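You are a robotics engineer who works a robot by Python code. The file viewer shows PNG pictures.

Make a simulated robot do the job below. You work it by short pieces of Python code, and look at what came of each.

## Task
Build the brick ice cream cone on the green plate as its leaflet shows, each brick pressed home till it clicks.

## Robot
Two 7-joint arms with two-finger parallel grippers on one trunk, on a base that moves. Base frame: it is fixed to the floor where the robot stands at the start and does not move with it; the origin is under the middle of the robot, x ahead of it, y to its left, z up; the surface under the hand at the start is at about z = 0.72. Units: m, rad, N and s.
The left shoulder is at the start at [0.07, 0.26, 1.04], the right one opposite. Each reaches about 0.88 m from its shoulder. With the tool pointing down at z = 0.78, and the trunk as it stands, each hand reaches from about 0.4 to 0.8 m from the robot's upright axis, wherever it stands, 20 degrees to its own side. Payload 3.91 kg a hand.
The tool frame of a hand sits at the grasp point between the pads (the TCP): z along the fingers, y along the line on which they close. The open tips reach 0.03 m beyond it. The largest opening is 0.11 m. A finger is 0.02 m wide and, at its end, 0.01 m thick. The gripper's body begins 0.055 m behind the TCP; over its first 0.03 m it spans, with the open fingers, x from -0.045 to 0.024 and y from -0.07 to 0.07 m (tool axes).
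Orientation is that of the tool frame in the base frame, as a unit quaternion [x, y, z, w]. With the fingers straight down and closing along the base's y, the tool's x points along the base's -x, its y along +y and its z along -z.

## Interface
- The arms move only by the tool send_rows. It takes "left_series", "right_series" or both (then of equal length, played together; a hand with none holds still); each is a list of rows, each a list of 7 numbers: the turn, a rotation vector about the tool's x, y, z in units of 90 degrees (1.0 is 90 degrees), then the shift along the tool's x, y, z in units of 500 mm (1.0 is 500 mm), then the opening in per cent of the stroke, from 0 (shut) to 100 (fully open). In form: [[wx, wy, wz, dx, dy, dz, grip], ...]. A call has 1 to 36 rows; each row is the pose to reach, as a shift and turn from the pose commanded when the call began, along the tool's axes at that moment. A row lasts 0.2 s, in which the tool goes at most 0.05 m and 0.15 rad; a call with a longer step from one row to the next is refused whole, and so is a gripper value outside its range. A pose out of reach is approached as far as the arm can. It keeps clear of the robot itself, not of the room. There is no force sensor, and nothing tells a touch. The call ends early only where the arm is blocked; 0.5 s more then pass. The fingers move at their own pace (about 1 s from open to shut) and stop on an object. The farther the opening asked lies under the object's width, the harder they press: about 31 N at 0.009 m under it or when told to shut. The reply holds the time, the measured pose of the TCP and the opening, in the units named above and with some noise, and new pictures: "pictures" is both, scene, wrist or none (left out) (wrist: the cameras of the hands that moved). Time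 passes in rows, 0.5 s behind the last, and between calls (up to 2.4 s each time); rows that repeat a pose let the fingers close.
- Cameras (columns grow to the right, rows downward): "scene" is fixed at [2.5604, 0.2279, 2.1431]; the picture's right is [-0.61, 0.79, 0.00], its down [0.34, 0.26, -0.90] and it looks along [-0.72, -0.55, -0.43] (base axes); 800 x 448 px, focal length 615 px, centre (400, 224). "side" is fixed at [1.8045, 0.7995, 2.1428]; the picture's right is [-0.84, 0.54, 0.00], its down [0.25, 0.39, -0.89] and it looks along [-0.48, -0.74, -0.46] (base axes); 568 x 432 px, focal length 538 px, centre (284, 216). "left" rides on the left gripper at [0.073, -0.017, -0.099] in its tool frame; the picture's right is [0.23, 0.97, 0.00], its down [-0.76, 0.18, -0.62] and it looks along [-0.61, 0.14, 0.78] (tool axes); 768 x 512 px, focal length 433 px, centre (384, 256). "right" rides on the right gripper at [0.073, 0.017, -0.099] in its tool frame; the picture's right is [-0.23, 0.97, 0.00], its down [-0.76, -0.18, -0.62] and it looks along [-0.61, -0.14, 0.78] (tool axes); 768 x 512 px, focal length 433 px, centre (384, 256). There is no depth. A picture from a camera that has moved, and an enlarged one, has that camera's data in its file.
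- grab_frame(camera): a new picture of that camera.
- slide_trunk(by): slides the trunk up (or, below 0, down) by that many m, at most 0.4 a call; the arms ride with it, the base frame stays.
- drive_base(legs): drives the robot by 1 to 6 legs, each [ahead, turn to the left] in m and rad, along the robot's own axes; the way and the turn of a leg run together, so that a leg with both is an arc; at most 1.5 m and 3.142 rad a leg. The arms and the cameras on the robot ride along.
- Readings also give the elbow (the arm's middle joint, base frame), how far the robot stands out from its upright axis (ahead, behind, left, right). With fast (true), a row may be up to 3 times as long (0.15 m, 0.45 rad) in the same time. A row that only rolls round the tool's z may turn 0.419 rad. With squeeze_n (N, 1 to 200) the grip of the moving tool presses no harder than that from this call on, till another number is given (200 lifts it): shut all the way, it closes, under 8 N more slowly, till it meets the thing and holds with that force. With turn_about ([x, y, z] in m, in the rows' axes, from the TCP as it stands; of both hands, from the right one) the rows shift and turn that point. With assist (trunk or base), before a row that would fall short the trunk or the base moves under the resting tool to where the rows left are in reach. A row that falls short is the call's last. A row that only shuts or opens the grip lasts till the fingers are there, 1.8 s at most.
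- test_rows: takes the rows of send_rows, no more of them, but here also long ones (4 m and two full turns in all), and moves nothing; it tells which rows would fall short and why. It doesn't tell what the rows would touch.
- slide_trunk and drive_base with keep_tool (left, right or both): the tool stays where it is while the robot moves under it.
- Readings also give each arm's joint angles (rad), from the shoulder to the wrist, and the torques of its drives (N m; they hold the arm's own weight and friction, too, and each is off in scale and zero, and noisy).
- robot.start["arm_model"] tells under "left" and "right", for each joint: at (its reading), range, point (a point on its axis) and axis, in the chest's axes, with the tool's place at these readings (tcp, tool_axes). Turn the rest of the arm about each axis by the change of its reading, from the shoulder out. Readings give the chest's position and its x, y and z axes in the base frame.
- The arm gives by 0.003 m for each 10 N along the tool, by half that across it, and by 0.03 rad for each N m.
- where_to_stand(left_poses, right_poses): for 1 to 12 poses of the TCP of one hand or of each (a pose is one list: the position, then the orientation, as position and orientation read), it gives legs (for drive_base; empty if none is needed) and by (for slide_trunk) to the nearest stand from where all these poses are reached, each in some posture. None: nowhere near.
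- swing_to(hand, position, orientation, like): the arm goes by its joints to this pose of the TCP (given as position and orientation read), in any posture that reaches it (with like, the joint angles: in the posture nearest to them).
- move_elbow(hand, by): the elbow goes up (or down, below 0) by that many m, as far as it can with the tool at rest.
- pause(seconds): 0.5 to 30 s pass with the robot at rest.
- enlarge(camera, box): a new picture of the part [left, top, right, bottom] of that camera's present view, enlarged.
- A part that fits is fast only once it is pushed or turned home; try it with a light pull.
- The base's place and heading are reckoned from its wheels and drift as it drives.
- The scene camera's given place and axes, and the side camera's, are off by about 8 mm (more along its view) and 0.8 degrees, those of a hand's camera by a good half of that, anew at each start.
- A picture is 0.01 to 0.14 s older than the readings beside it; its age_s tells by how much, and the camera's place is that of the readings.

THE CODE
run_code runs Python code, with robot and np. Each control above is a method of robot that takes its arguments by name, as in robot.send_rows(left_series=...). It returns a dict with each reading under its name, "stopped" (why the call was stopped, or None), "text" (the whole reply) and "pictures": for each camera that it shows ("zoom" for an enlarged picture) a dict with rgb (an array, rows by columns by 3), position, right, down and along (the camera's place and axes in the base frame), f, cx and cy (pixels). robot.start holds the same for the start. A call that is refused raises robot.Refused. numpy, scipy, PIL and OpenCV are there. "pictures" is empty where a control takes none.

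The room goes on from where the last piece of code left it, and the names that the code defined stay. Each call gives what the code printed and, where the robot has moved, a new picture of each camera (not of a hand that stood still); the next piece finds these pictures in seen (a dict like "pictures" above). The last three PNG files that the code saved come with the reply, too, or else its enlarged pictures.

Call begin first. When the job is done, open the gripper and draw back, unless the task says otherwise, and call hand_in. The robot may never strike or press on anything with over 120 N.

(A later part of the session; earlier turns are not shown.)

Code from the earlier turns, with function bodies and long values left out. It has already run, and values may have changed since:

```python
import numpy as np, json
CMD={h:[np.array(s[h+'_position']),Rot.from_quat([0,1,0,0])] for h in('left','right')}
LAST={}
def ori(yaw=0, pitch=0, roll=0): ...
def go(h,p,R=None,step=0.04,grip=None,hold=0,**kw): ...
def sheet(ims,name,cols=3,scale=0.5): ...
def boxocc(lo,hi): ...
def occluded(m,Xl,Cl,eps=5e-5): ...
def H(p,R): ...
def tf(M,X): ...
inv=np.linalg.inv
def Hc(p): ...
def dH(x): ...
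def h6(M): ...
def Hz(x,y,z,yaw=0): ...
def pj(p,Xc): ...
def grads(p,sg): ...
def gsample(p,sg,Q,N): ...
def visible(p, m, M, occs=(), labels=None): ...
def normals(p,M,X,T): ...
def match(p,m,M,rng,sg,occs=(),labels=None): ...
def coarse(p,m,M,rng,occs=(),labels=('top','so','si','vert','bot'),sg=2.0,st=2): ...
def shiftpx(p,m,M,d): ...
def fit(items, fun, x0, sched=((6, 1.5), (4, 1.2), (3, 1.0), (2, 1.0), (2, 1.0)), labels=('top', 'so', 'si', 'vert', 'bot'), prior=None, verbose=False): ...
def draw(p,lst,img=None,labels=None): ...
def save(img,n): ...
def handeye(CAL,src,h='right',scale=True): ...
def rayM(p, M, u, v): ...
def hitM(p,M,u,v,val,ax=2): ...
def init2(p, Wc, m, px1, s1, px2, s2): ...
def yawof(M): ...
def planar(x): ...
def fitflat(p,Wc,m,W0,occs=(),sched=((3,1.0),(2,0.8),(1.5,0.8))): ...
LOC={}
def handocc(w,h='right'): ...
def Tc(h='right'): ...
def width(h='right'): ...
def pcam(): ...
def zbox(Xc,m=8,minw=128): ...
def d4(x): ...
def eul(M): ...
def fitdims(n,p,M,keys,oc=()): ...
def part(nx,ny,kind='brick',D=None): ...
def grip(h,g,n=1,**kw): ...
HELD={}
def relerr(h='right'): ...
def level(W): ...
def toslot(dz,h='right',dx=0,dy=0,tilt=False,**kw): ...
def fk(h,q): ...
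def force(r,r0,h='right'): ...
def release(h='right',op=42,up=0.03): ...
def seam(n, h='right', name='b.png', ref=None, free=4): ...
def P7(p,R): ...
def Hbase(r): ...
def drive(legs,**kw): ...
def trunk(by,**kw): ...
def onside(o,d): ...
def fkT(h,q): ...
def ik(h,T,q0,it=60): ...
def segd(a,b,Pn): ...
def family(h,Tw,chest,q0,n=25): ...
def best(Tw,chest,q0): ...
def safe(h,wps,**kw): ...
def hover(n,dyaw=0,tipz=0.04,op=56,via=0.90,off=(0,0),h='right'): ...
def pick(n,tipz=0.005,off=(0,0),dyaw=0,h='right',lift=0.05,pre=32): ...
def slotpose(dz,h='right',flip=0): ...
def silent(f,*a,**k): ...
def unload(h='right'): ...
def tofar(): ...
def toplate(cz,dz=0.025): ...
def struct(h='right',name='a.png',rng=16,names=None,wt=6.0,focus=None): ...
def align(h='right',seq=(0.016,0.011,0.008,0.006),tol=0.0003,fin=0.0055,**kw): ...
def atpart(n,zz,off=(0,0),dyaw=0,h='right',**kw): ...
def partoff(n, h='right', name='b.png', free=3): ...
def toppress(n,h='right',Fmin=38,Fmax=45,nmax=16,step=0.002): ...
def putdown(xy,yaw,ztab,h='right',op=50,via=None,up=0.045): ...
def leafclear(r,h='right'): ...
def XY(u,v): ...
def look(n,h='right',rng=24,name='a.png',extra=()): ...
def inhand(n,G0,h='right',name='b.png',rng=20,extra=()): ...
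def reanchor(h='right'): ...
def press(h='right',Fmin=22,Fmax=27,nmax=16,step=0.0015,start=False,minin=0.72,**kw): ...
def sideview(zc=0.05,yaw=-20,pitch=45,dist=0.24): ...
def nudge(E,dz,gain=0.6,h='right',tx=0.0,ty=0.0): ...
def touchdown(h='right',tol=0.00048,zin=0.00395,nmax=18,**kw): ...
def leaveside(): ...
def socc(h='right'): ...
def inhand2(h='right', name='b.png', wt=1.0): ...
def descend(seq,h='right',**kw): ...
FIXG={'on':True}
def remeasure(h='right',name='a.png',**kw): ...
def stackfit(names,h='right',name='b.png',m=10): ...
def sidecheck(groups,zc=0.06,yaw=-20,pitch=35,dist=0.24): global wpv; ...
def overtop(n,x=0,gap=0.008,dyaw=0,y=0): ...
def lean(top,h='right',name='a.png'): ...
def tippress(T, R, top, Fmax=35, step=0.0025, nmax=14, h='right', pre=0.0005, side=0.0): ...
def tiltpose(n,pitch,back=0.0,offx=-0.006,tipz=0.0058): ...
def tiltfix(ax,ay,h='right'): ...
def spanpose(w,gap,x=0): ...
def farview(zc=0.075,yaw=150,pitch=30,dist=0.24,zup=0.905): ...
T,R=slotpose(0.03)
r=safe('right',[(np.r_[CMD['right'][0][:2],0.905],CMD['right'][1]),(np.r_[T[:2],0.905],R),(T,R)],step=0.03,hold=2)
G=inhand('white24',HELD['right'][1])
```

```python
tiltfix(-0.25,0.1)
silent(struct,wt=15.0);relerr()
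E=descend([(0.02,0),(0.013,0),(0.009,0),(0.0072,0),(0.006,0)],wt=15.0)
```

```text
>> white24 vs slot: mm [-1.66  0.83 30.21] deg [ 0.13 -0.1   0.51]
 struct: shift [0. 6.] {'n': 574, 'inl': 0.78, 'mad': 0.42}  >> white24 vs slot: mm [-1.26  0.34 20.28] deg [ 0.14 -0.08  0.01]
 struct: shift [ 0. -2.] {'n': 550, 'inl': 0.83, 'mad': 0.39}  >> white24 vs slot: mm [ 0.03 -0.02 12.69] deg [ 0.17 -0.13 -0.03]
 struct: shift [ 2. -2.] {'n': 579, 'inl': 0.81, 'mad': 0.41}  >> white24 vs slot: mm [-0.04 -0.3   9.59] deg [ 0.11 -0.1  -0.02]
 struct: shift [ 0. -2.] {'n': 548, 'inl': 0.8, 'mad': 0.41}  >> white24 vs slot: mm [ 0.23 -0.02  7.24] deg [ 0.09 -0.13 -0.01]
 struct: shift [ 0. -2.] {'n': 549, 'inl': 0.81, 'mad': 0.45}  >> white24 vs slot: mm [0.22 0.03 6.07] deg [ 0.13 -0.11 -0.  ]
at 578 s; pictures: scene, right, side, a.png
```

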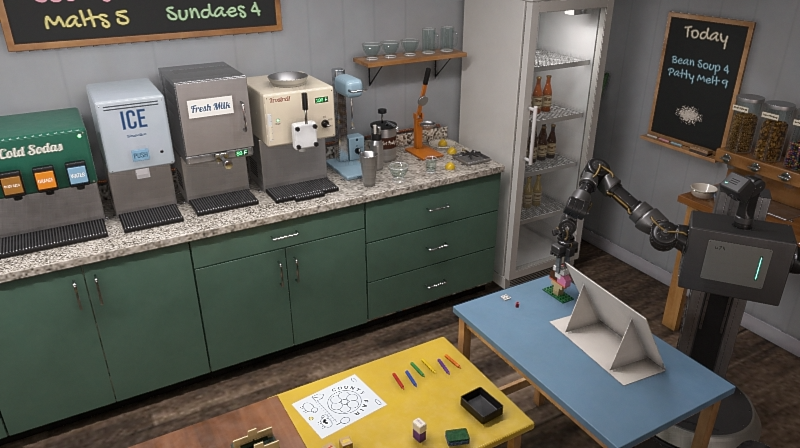

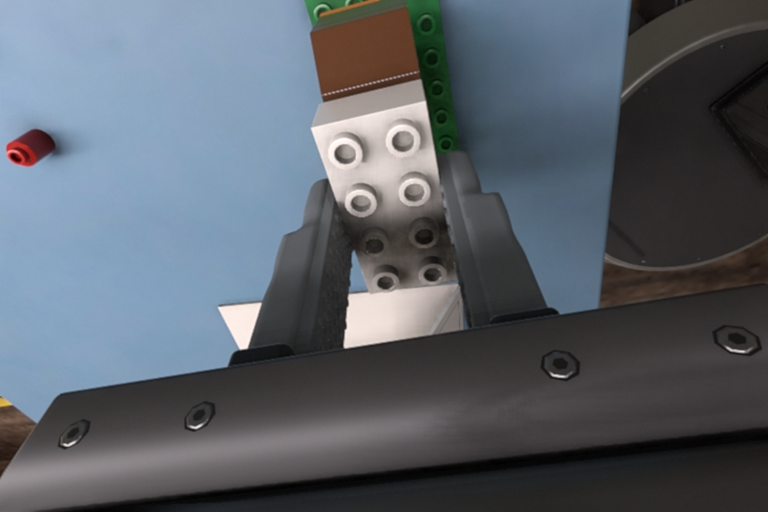

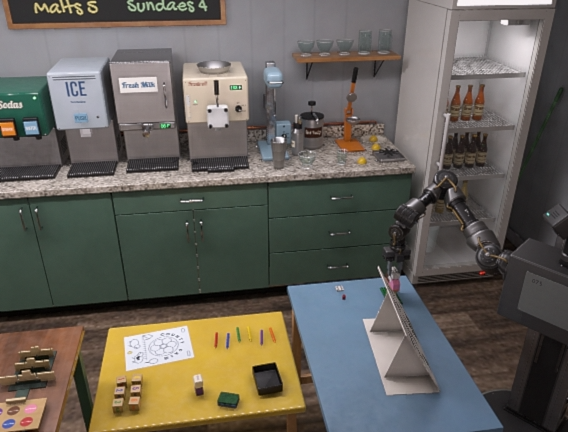

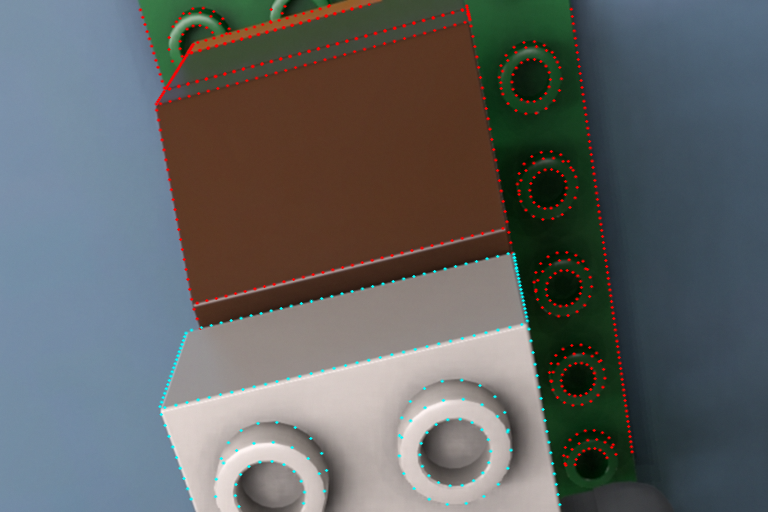

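```python
E,ok=touchdown(wt=15.0,nmax=10)
print(ok)
```

```text
td off [ 0.22 -0.01  6.03] deg [ 0.12 -0.1  -0.02] F [-0.1  1.4  1.7] sink 0.7
td off [ 0.1  -0.25  4.58] deg [ 0.14 -0.12 -0.01] F [-0.1  0.2  0.3] sink -0.1
td off [-0.   -0.28  4.5 ] deg [ 0.06 -0.12  0.03] F [0.5 0.6 1.3] sink 0.5
td off [-0.18 -0.03  3.85] deg [ 0.1  -0.06 -0.16] F [ 0.2 -0.3  1.8] sink 0.6
entered
True
at 580 s; pictures: scene, side, b.png, a.png
```

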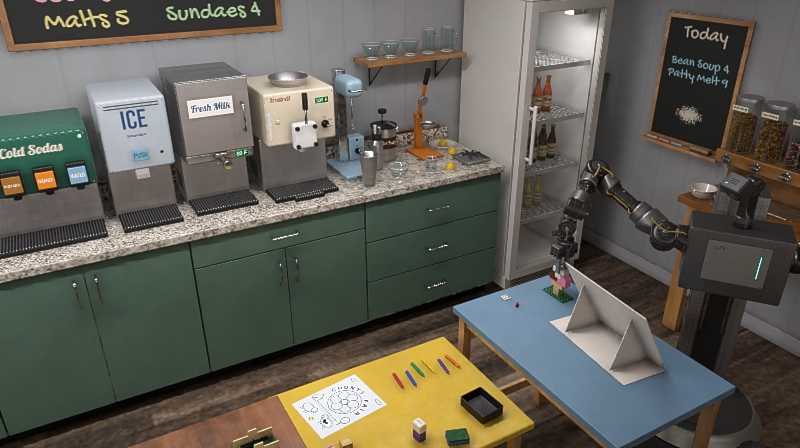

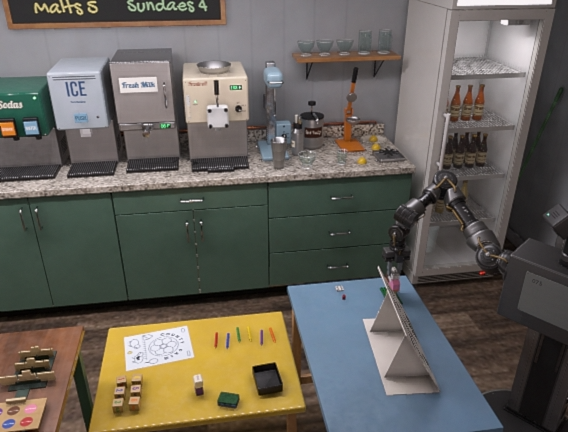

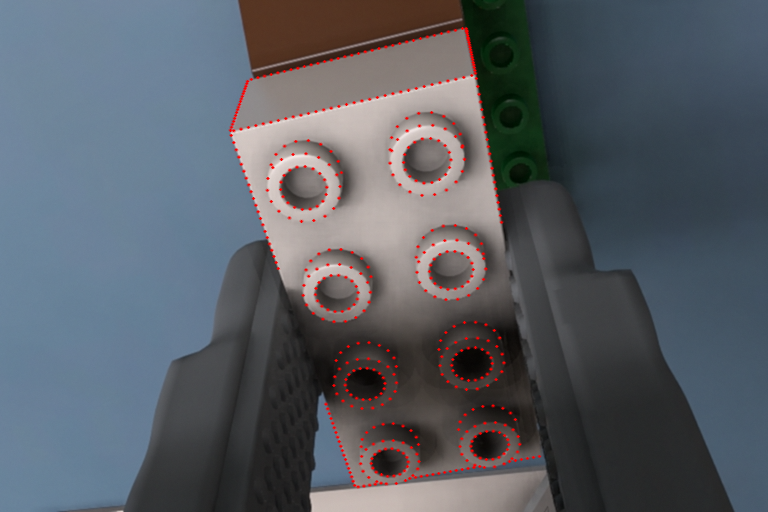

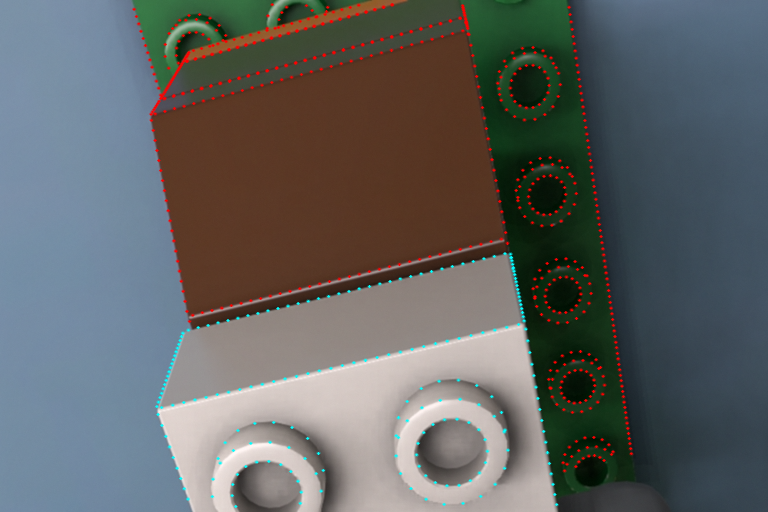

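```python
FIXG['on']=False
E=press(Fmin=22,Fmax=26,step=0.0015,nmax=12,minin=0.65,wt=15.0)
```

```text
cmd 1.8 F [2.3 0.8 4.7] off mm [-0.19 -0.05  3.63] deg [-0.01 -0.1  -0.19] slip 0.0 plate eul [ 0.19  0.47 66.29] [0.94, 0.79]
cmd 0.3 F [ 1.4 -0.2  7. ] off mm [-0.16 -0.07  3.42] deg [-0.09 -0.08 -0.22] slip 0.0 plate eul [ 0.26  0.45 66.32] [0.95, 0.77]
cmd -1.2 F [ 0.7  0.3 10.5] off mm [-0.16 -0.07  3.33] deg [-0.16 -0.03 -0.23] slip 0.0 plate eul [ 0.31  0.4  66.33] [0.94, 0.77]
cmd -2.7 F [ 0.4  0.7 15.9] off mm [-0.19 -0.11  2.64] deg [-0.21 -0.06 -0.22] slip 0.0 plate eul [ 0.35  0.43 66.32] [0.95, 0.7]
cmd -4.2 F [ 1.5  0.8 17.3] off mm [-0.18 -0.13  2.39] deg [-0.26 -0.04 -0.24] slip 0.0 plate eul [ 0.4   0.41 66.34] [0.95, 0.71]
cmd -5.7 F [ 0.7  0.7 19.5] off mm [-0.17 -0.15  2.17] deg [-0.32 -0.02 -0.25] slip 0.0 plate eul [ 0.46  0.38 66.34] [0.94, 0.71]
cmd -7.2 F [ 1.   1.4 18.5] off mm [-0.29 -0.11  0.35] deg [-0.24  0.18 -0.25] slip 0.2 plate eul [ 0.39  0.33 66.34] [0.88, 0.73]
cmd -8.7 F [ 1.4  0.3 23.6] off mm [-0.3  -0.08  0.39] deg [-0.27  0.17 -0.24] slip 0.2 plate eul [ 0.43  0.33 66.33] [0.88, 0.76]
at 584 s; pictures: scene, right, side, b.png, a.png
```

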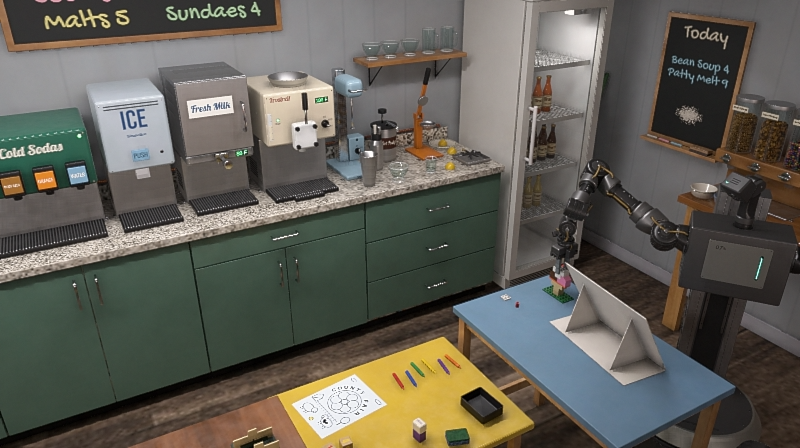

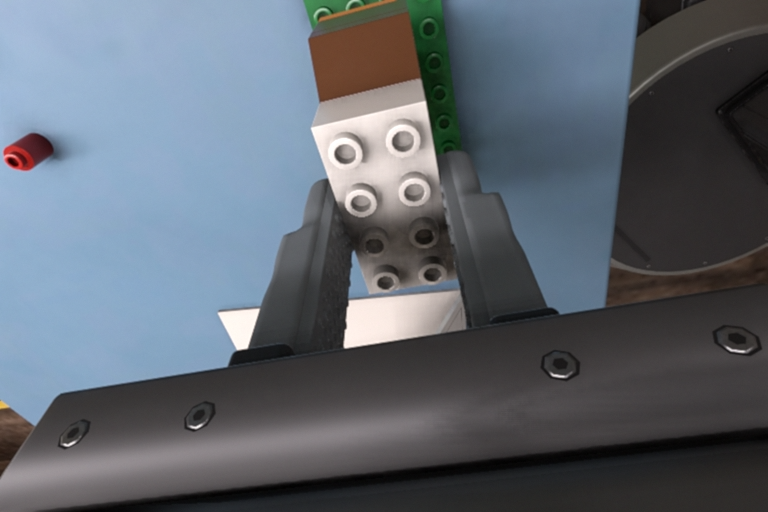

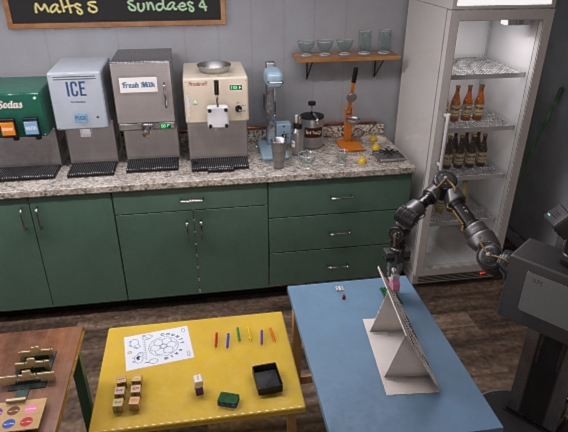

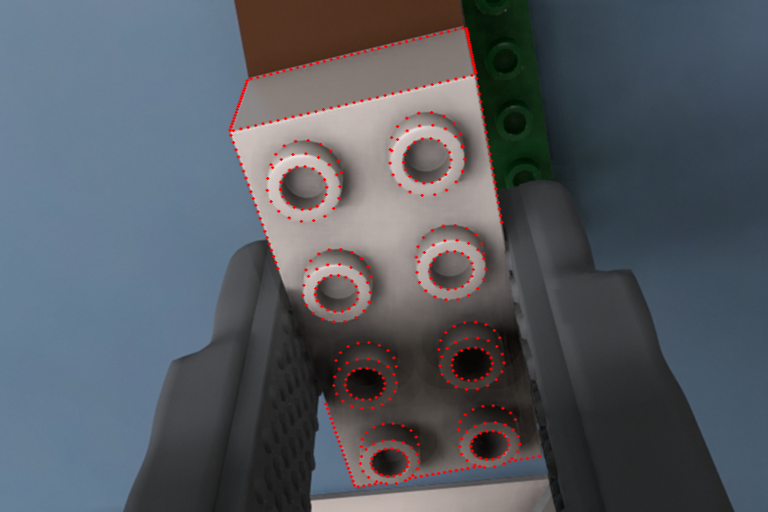

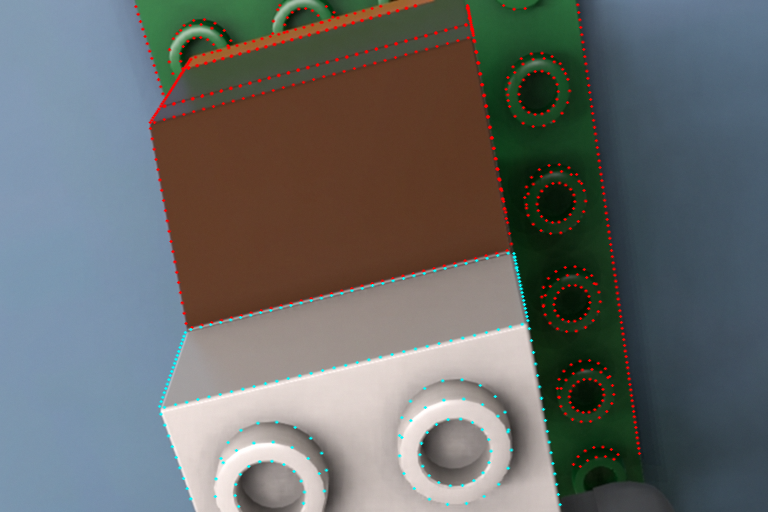

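```python
unload()
r=release(op=42,up=0.032)
silent(struct,wt=15.0);print(LAST['out'])
TOP=['brown23','brownS','orange','white24']
print(lean(TOP)[0])
T,R=overtop('white24',x=-0.002,gap=0.010)
r=go('right',T,R,step=0.01,hold=1,quiet=True)
r=grip('right',6)
struct(wt=15.0);print((inv(LOC['plate'])@Tc())[:3,3]*1000)
```

```text
unloaded F [0.4 0.9 2.8]
right t=586.7 pos [ 0.3368 -0.5926  0.8938] err(mm) [-0.3523  0.5835  0.8867] rot err(deg) [-0.1  -0.41 -0.43] w 0.0458 stopped None
 struct: shift [-6. -4.] {'n': 1960, 'inl': 0.94, 'mad': 0.28} at [ 0.3361 -0.5959  0.7187] eul [ 0.32  0.4  66.09]

top vs plate mm [0.39 0.34 0.59] deg [-0.12  0.32 -0.27] fit 0.94 0.91
right t=588.0 pos [ 0.3358 -0.5971  0.8919] err(mm) [-0.0249 -0.5408  1.6212] rot err(deg) [ 0.19 -0.29 -0.16] w 0.0074 stopped None
 struct: shift [8. 8.] {'n': 965, 'inl': 0.8, 'mad': 0.36} at [ 0.3363 -0.5957  0.7195] eul [ 0.    0.53 65.99]
[ -2.5866   0.0803 170.7462]
at 588 s; pictures: scene, right, side, a.png
```

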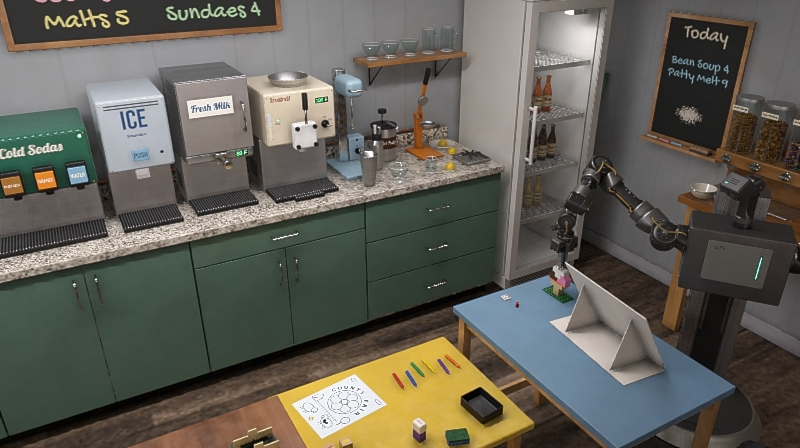

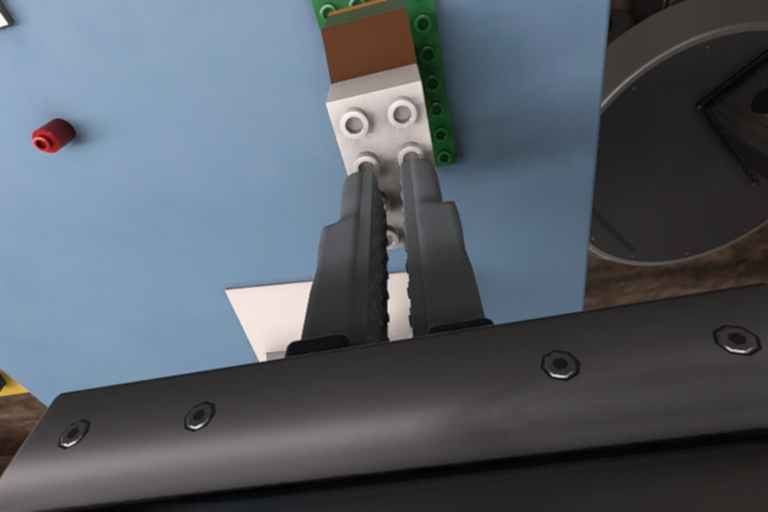

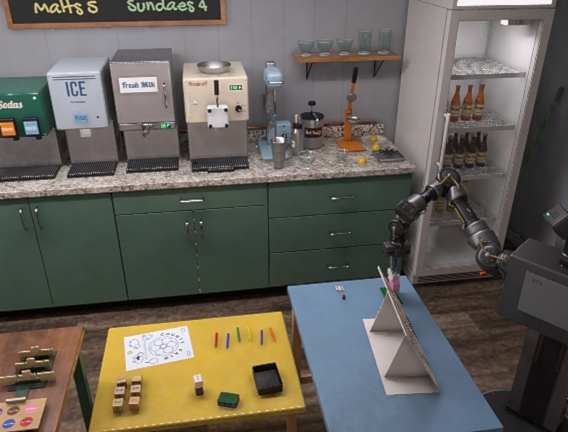

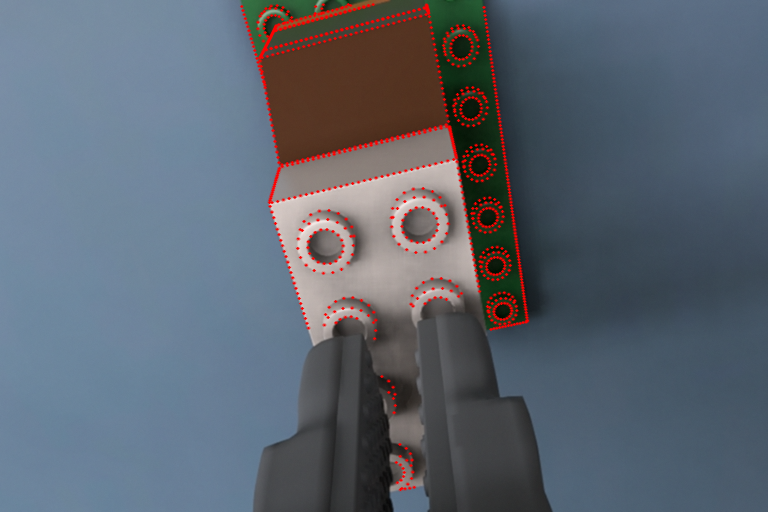

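```python
T,R=overtop('white24',x=-0.001,gap=0.003);r=go('right',T,R,step=0.005,hold=2,quiet=True);silent(struct,wt=15.0)
print((inv(LOC['plate'])@Tc())[:3,3]*1000)
T,R=overtop('white24',x=-0.001,gap=0.0)
E=tippress(T,R,TOP,Fmax=42,step=0.0025,nmax=12,pre=0.0005,side=-0.0008)
```

```text
[ -1.6605   0.0011 165.9405]
F [-0.6  0.2  5.3] top vs plate mm [0.59 0.15 0.44] deg [-0.31  0.26 -0.26] fit 0.9, 0.76 w 0.0075
F [ 0.2  1.6 13.3] top vs plate mm [0.6  0.35 0.56] deg [-0.43  0.23 -0.23] fit 0.91 0.76 w 0.0074
F [ 1.9  2.1 17.2] top vs plate mm [0.43 0.87 0.73] deg [-0.14  0.17  0.28] fit 0.92 0.83 w 0.0074
F [ 1.9  3.6 22.6] top vs plate mm [0.41 0.67 0.76] deg [-0.01  0.13  0.2 ] fit 0.93 0.81 w 0.0074
F [ 2.7  3.4 29.8] top vs plate mm [0.43 0.72 0.65] deg [-0.05  0.14  0.25] fit 0.91 0.83 w 0.0074
F [ 2.3  4.1 35.4] top vs plate mm [0.39 0.81 0.66] deg [-0.11  0.15  0.22] fit 0.92 0.84 w 0.0074
F [ 2.3  4.5 43.2] top vs plate mm [0.51 0.9  0.57] deg [-0.16  0.2   0.15] fit 0.92 0.81 w 0.0074
after: top vs plate mm [-0.23  0.82  0.8 ] deg [ 0.06 -0.21  0.32] fit 0.93 0.77
at 595 s; pictures: scene, right, side, a.png
```

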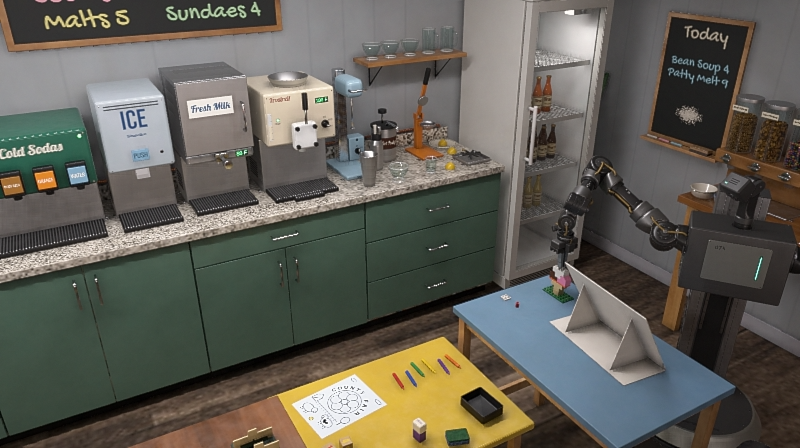

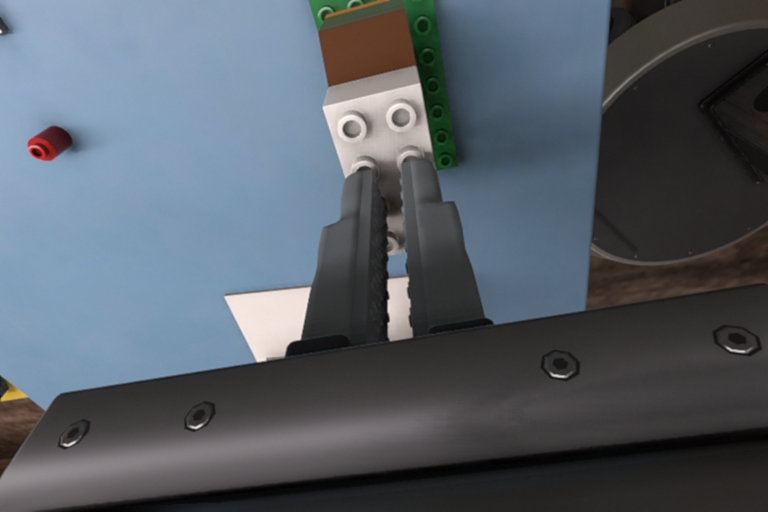

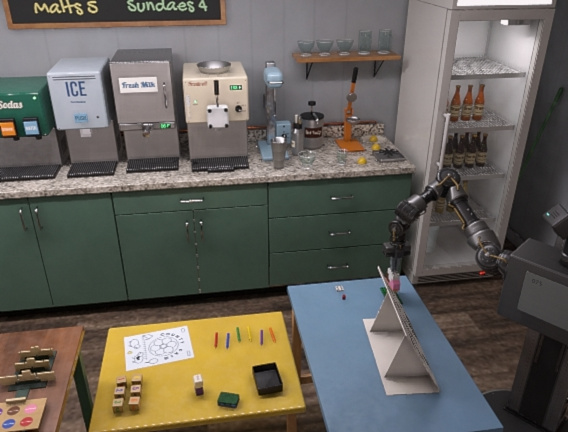

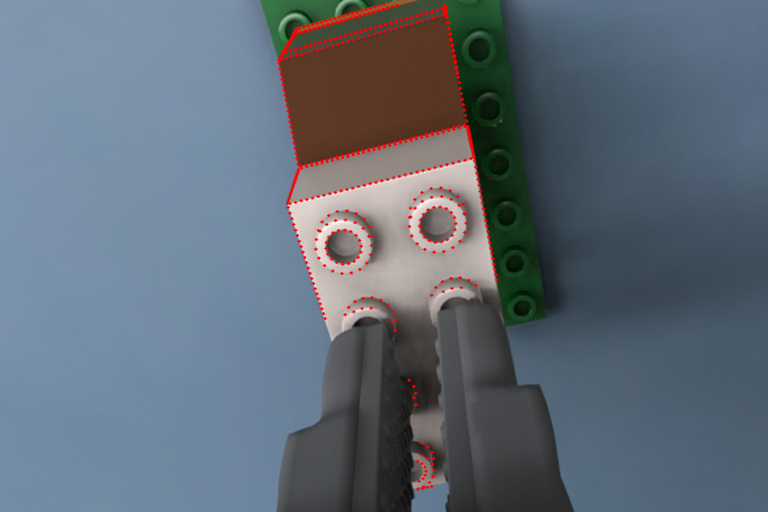

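```python
r=safe('right',[(np.r_[CMD['right'][0][:2],0.925],CMD['right'][1])],step=0.02,quiet=True)
farview(zc=0.08,zup=0.925,dist=0.25)
stackfit(['plate','tanA','tanB','tan24','orange'],name='a.png')
stackfit(['orange','brown23','pink23','white22','brownS','pinkS','white24'],name='b.png')
```

```text
right t=600.3 pos [ 0.418  -0.6582  0.878 ] err(mm) [-0.4241 -2.6615  1.7852] rot err(deg) [-0.22 -0.06 -0.3 ] w 0.1101 stopped None
[0.265 0.176 0.172]
 struct: shift [-2.  6.] {'n': 3144, 'inl': 0.85, 'mad': 0.5} at [ 0.3363 -0.593   0.7191] eul [-0.09 -0.13 66.04]
{'n': 1977, 'inl': 0.87, 'mad': 0.43} (dx mm, dz mm, lean deg) vs plate {'tanA': (-0.11, 0.03, 0.4), 'tanB': (0.06, 0.3, -0.46), 'tan24': (-0.15, 0.39, 0.13), 'orange': (-0.09, 0.41, 0.08)}
{'n': 1628, 'inl': 0.83, 'mad': 0.45} (dx mm, dz mm, lean deg) vs orange {'brown23': (-0.04, -0.14, -0.3), 'pink23': (-0.47, -0.18, 0.04), 'white22': (-0.35, -0.34, -0.18), 'brownS': (-0.13, -0.4, 0.48), 'pinkS': (-0.84, 0.13, -0.49), 'white24': (-0.29, -0.36, -0.06)}
at 600 s; pictures: scene, right, side, a.png, b.png
```

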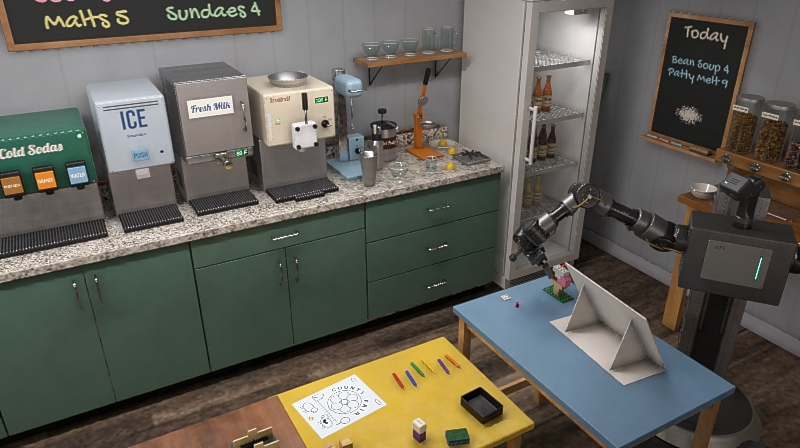

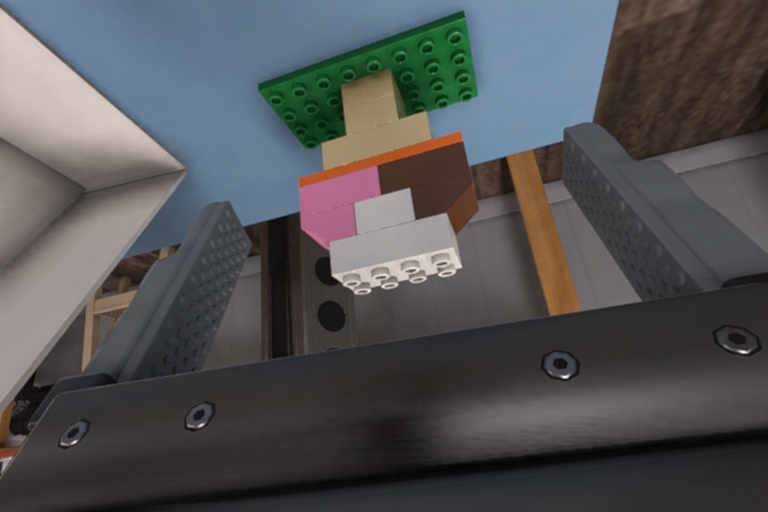

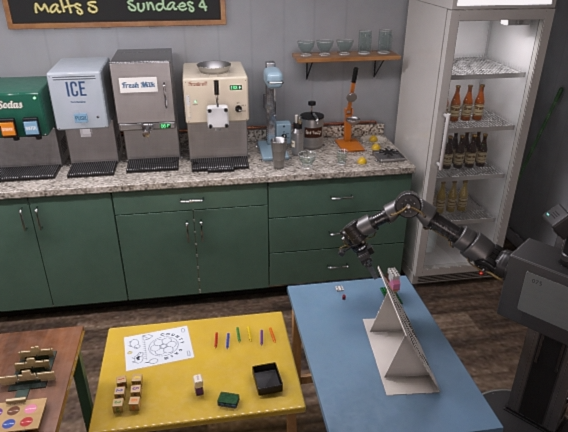

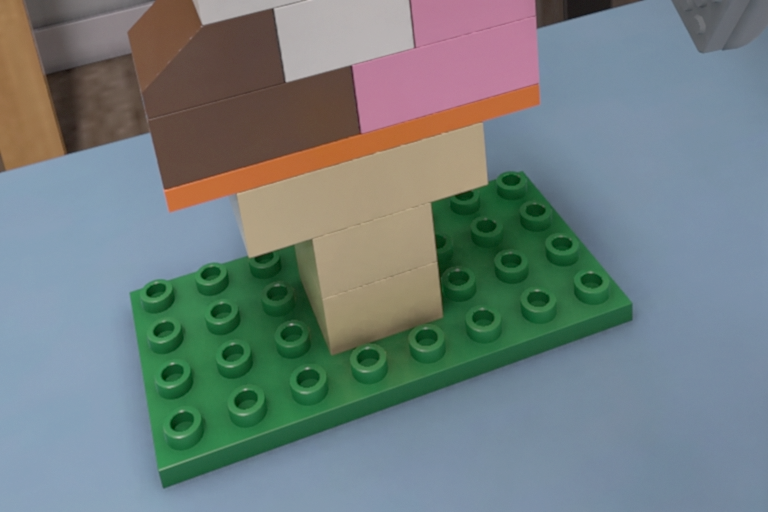

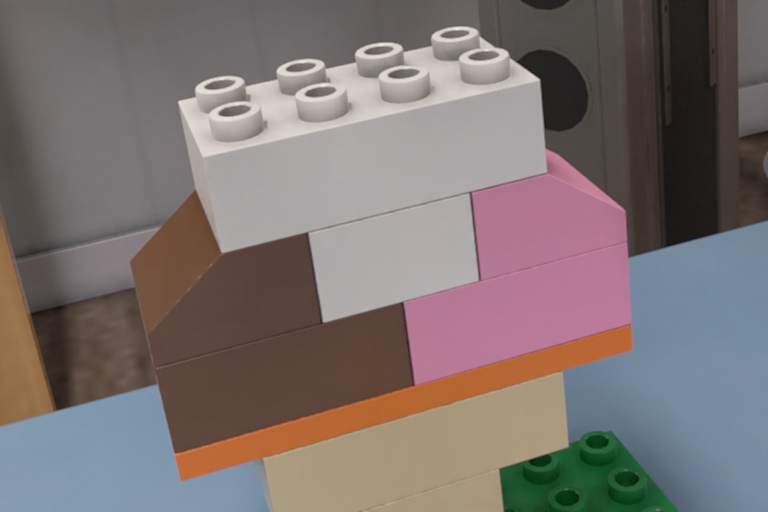

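```python
r=safe('right',[(CMD['right'][0]+[0,0,0.04],CMD['right'][1]),(np.r_[XY(0.68,-0.48),0.92],ori(130,5))],step=0.03,quiet=True)
r=hover('whiteP',0,tipz=0.04,op=50,via=0.89)
look('whiteP',rng=60)
print(leafclear(r))
```

```text
right t=606.8 pos [ 0.4908 -0.7642  0.7925] err(mm) [-1.4401 -0.9054  4.    ] rot err(deg) [-0.1  -0.06 -0.6 ] w 0.0556 stopped None
elbow [0.3138, -0.598, 1.12] q [-0.332, 1.847, -0.346, 1.009, -1.094, 0.578, 0.223]
whiteP shift [-40.  14.] {'n': 354, 'inl': 0.9, 'mad': 0.27} at [ 0.4971 -0.7632  0.7169] yaw 66.37 moved mm [ 4.8275  0.1236 -2.9027]
[0.251 0.206 0.245]
at 607 s; pictures: scene, right, side, a.png
```

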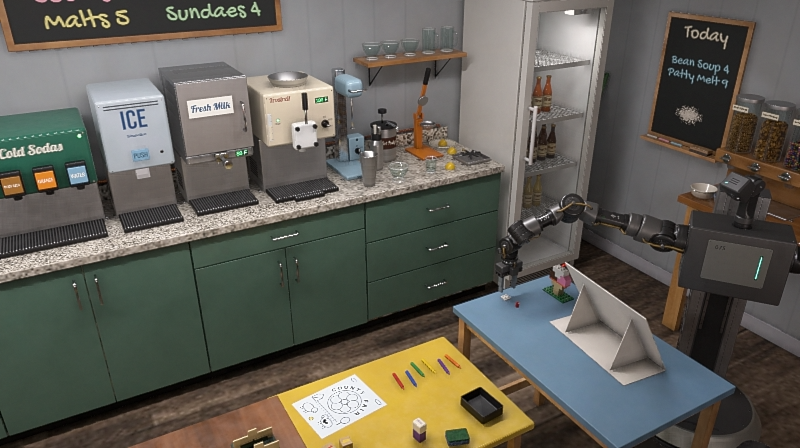

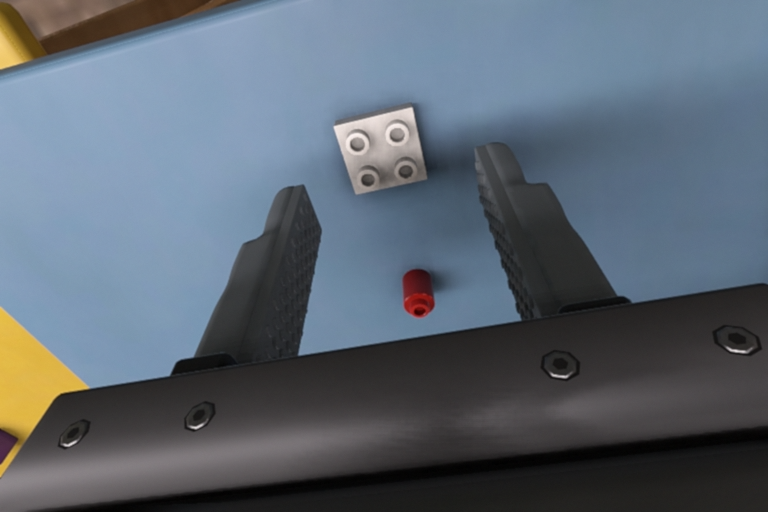

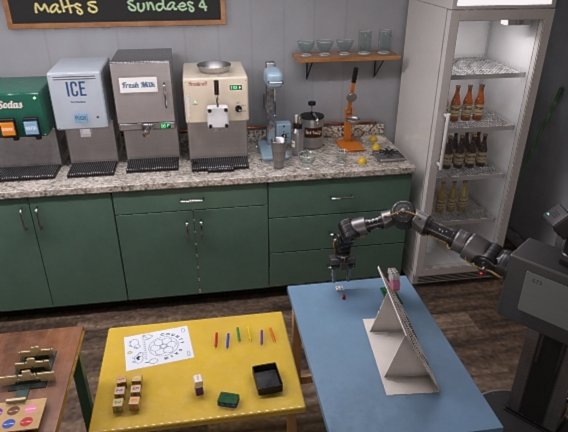

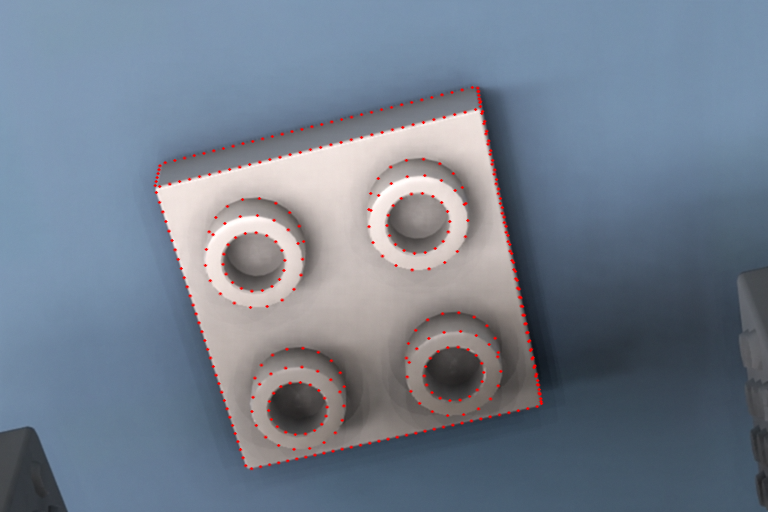

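```python
n='whiteP'
for zz in (0.014,0.006,0.0035):
    r=atpart(n,zz);look(n)
r0=r
r=atpart(n,0.0024);look(n);print(force(r,r0).round(1))
G0=inv(Tc())@LOC[n];print(G0[:3,3]*1000)
```

```text
whiteP shift [10. 12.] {'n': 320, 'inl': 0.93, 'mad': 0.35} at [ 0.4968 -0.7619  0.7176] yaw 66.29 moved mm [-0.2516  1.2348  0.6573]
whiteP shift [  0. -10.] {'n': 320, 'inl': 0.94, 'mad': 0.35} at [ 0.4962 -0.7627  0.7177] yaw 66.21 moved mm [-0.5775 -0.7896  0.1079]
whiteP shift [0. 2.] {'n': 320, 'inl': 0.95, 'mad': 0.36} at [ 0.4964 -0.7625  0.7178] yaw 66.12 moved mm [0.1347 0.1967 0.0877]
whiteP shift [ 4. -8.] {'n': 319, 'inl': 0.92, 'mad': 0.35} at [ 0.4956 -0.7629  0.7179] yaw 66.03 moved mm [-0.7989 -0.4161  0.1266]
[ 0.6 -0.2 -1.1]
[ 1.7039  0.562  31.2734]
at 610 s; pictures: scene, right, side, a.png
```

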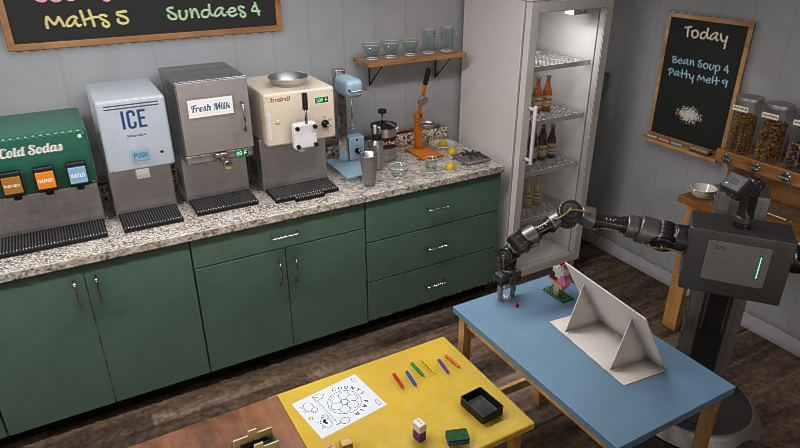

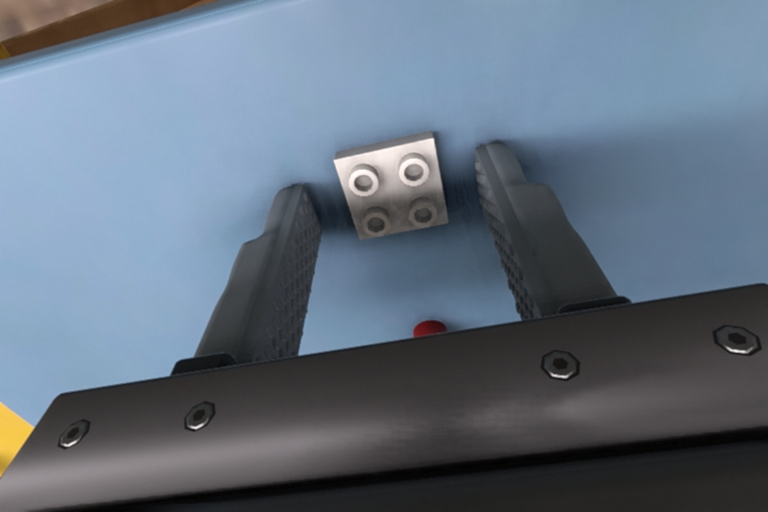

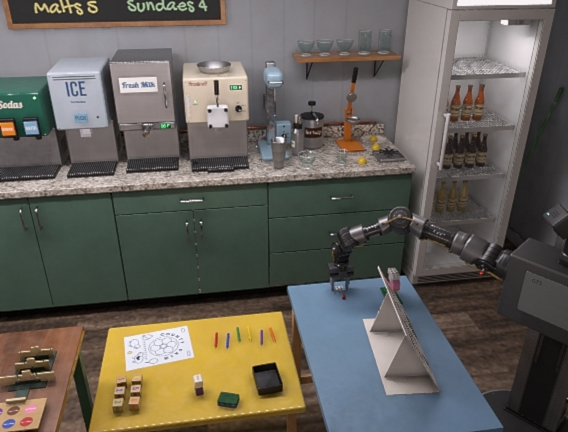

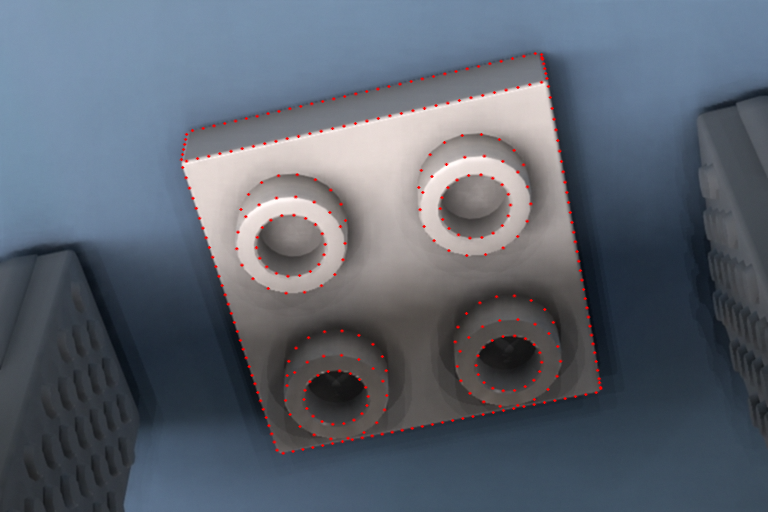

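```python
grip('right',32,quiet=True);r=grip('right',0)
r=go('right',CMD['right'][0]+[0,0,0.05],step=0.015,hold=1)
G0[1,3]=0
G=inhand('whiteP',G0);HELD['right']=('whiteP',G)
```

```text
right t=611.6 pos [ 0.4951 -0.7621  0.7502] err(mm) [-1.6781 -0.4853  1.0498] rot err(deg) [ 0.06 -0.1  -0.36] w 0.0307 stopped None
right t=613.0 pos [ 0.494  -0.7623  0.8014] err(mm) [-2.7781 -0.6853  2.2498] rot err(deg) [ 0.06 -0.1  -0.45] w 0.0307 stopped None
whiteP in hand: shift [ 2. 10.] {'n': 266, 'inl': 0.85, 'mad': 0.39} pos(tool) mm [ 1.0443  0.0686 30.7487] eul [0.2087 0.2561 0.1596]
at 613 s; pictures: scene, right, side, b.png
```

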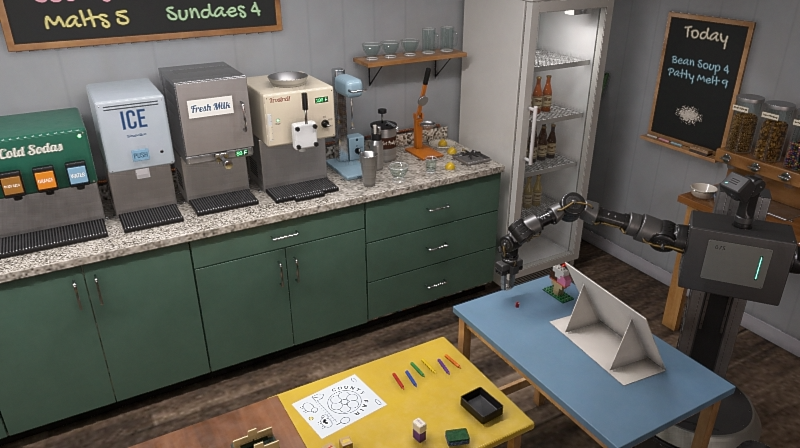

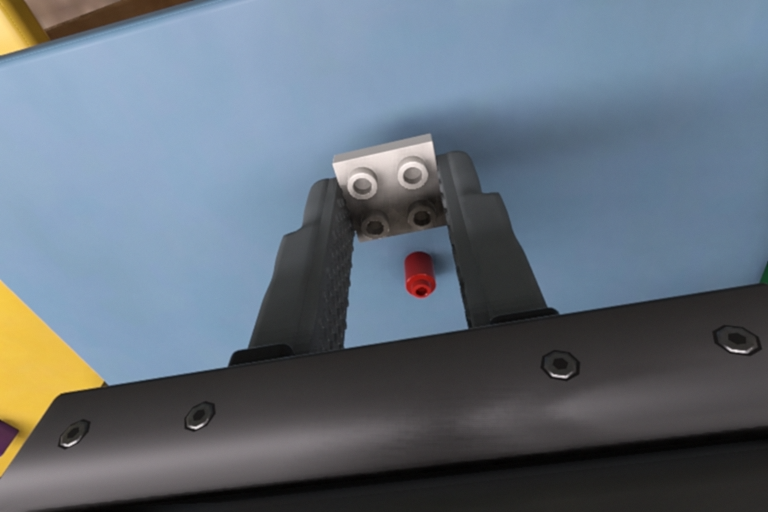

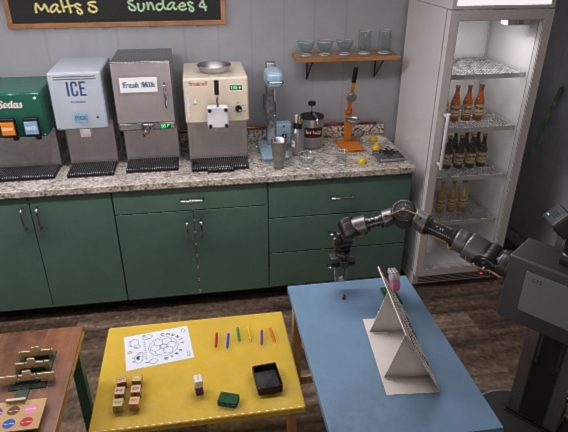

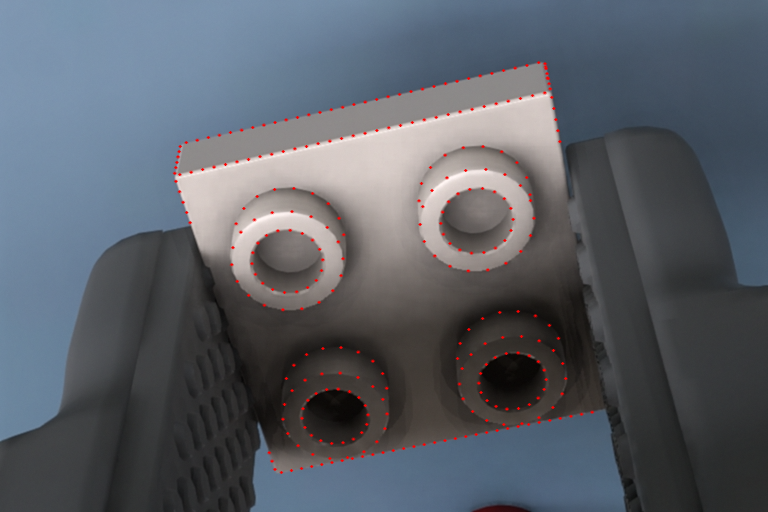

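```python
T,R=slotpose(0.025)
r=safe('right',[(np.r_[XY(0.72,-0.50),0.87],CMD['right'][1]),(np.r_[XY(0.66,-0.48),0.925],CMD['right'][1]),(np.r_[T[:2],0.925],R),(T,R)],step=0.03,hold=2)
print(leafclear(r))
G=inhand('whiteP',HELD['right'][1]);HELD['right']=('whiteP',G)
struct(rng=24,wt=15.0);E=relerr()
```

```text
right t=616.2 pos [ 0.337  -0.5914  0.9051] err(mm) [0.2407 0.7236 2.2826] rot err(deg) [ 0.06 -0.1  -0.12] w 0.0307 stopped None
[0.394 0.219 0.161]
whiteP in hand: shift [0. 0.] {'n': 269, 'inl': 0.88, 'mad': 0.32} pos(tool) mm [ 1.0751  0.0932 30.6883] eul [0.3589 0.2987 0.178 ]
 struct: shift [ -8. -26.] {'n': 714, 'inl': 0.88, 'mad': 0.35} at [ 0.3357 -0.5961  0.7176] eul [-0.2   0.09 65.74]
 >> whiteP vs slot: mm [ 2.71  0.18 26.56] deg [0.56 0.21 0.32]
at 616 s; pictures: scene, right, side, b.png, a.png
```

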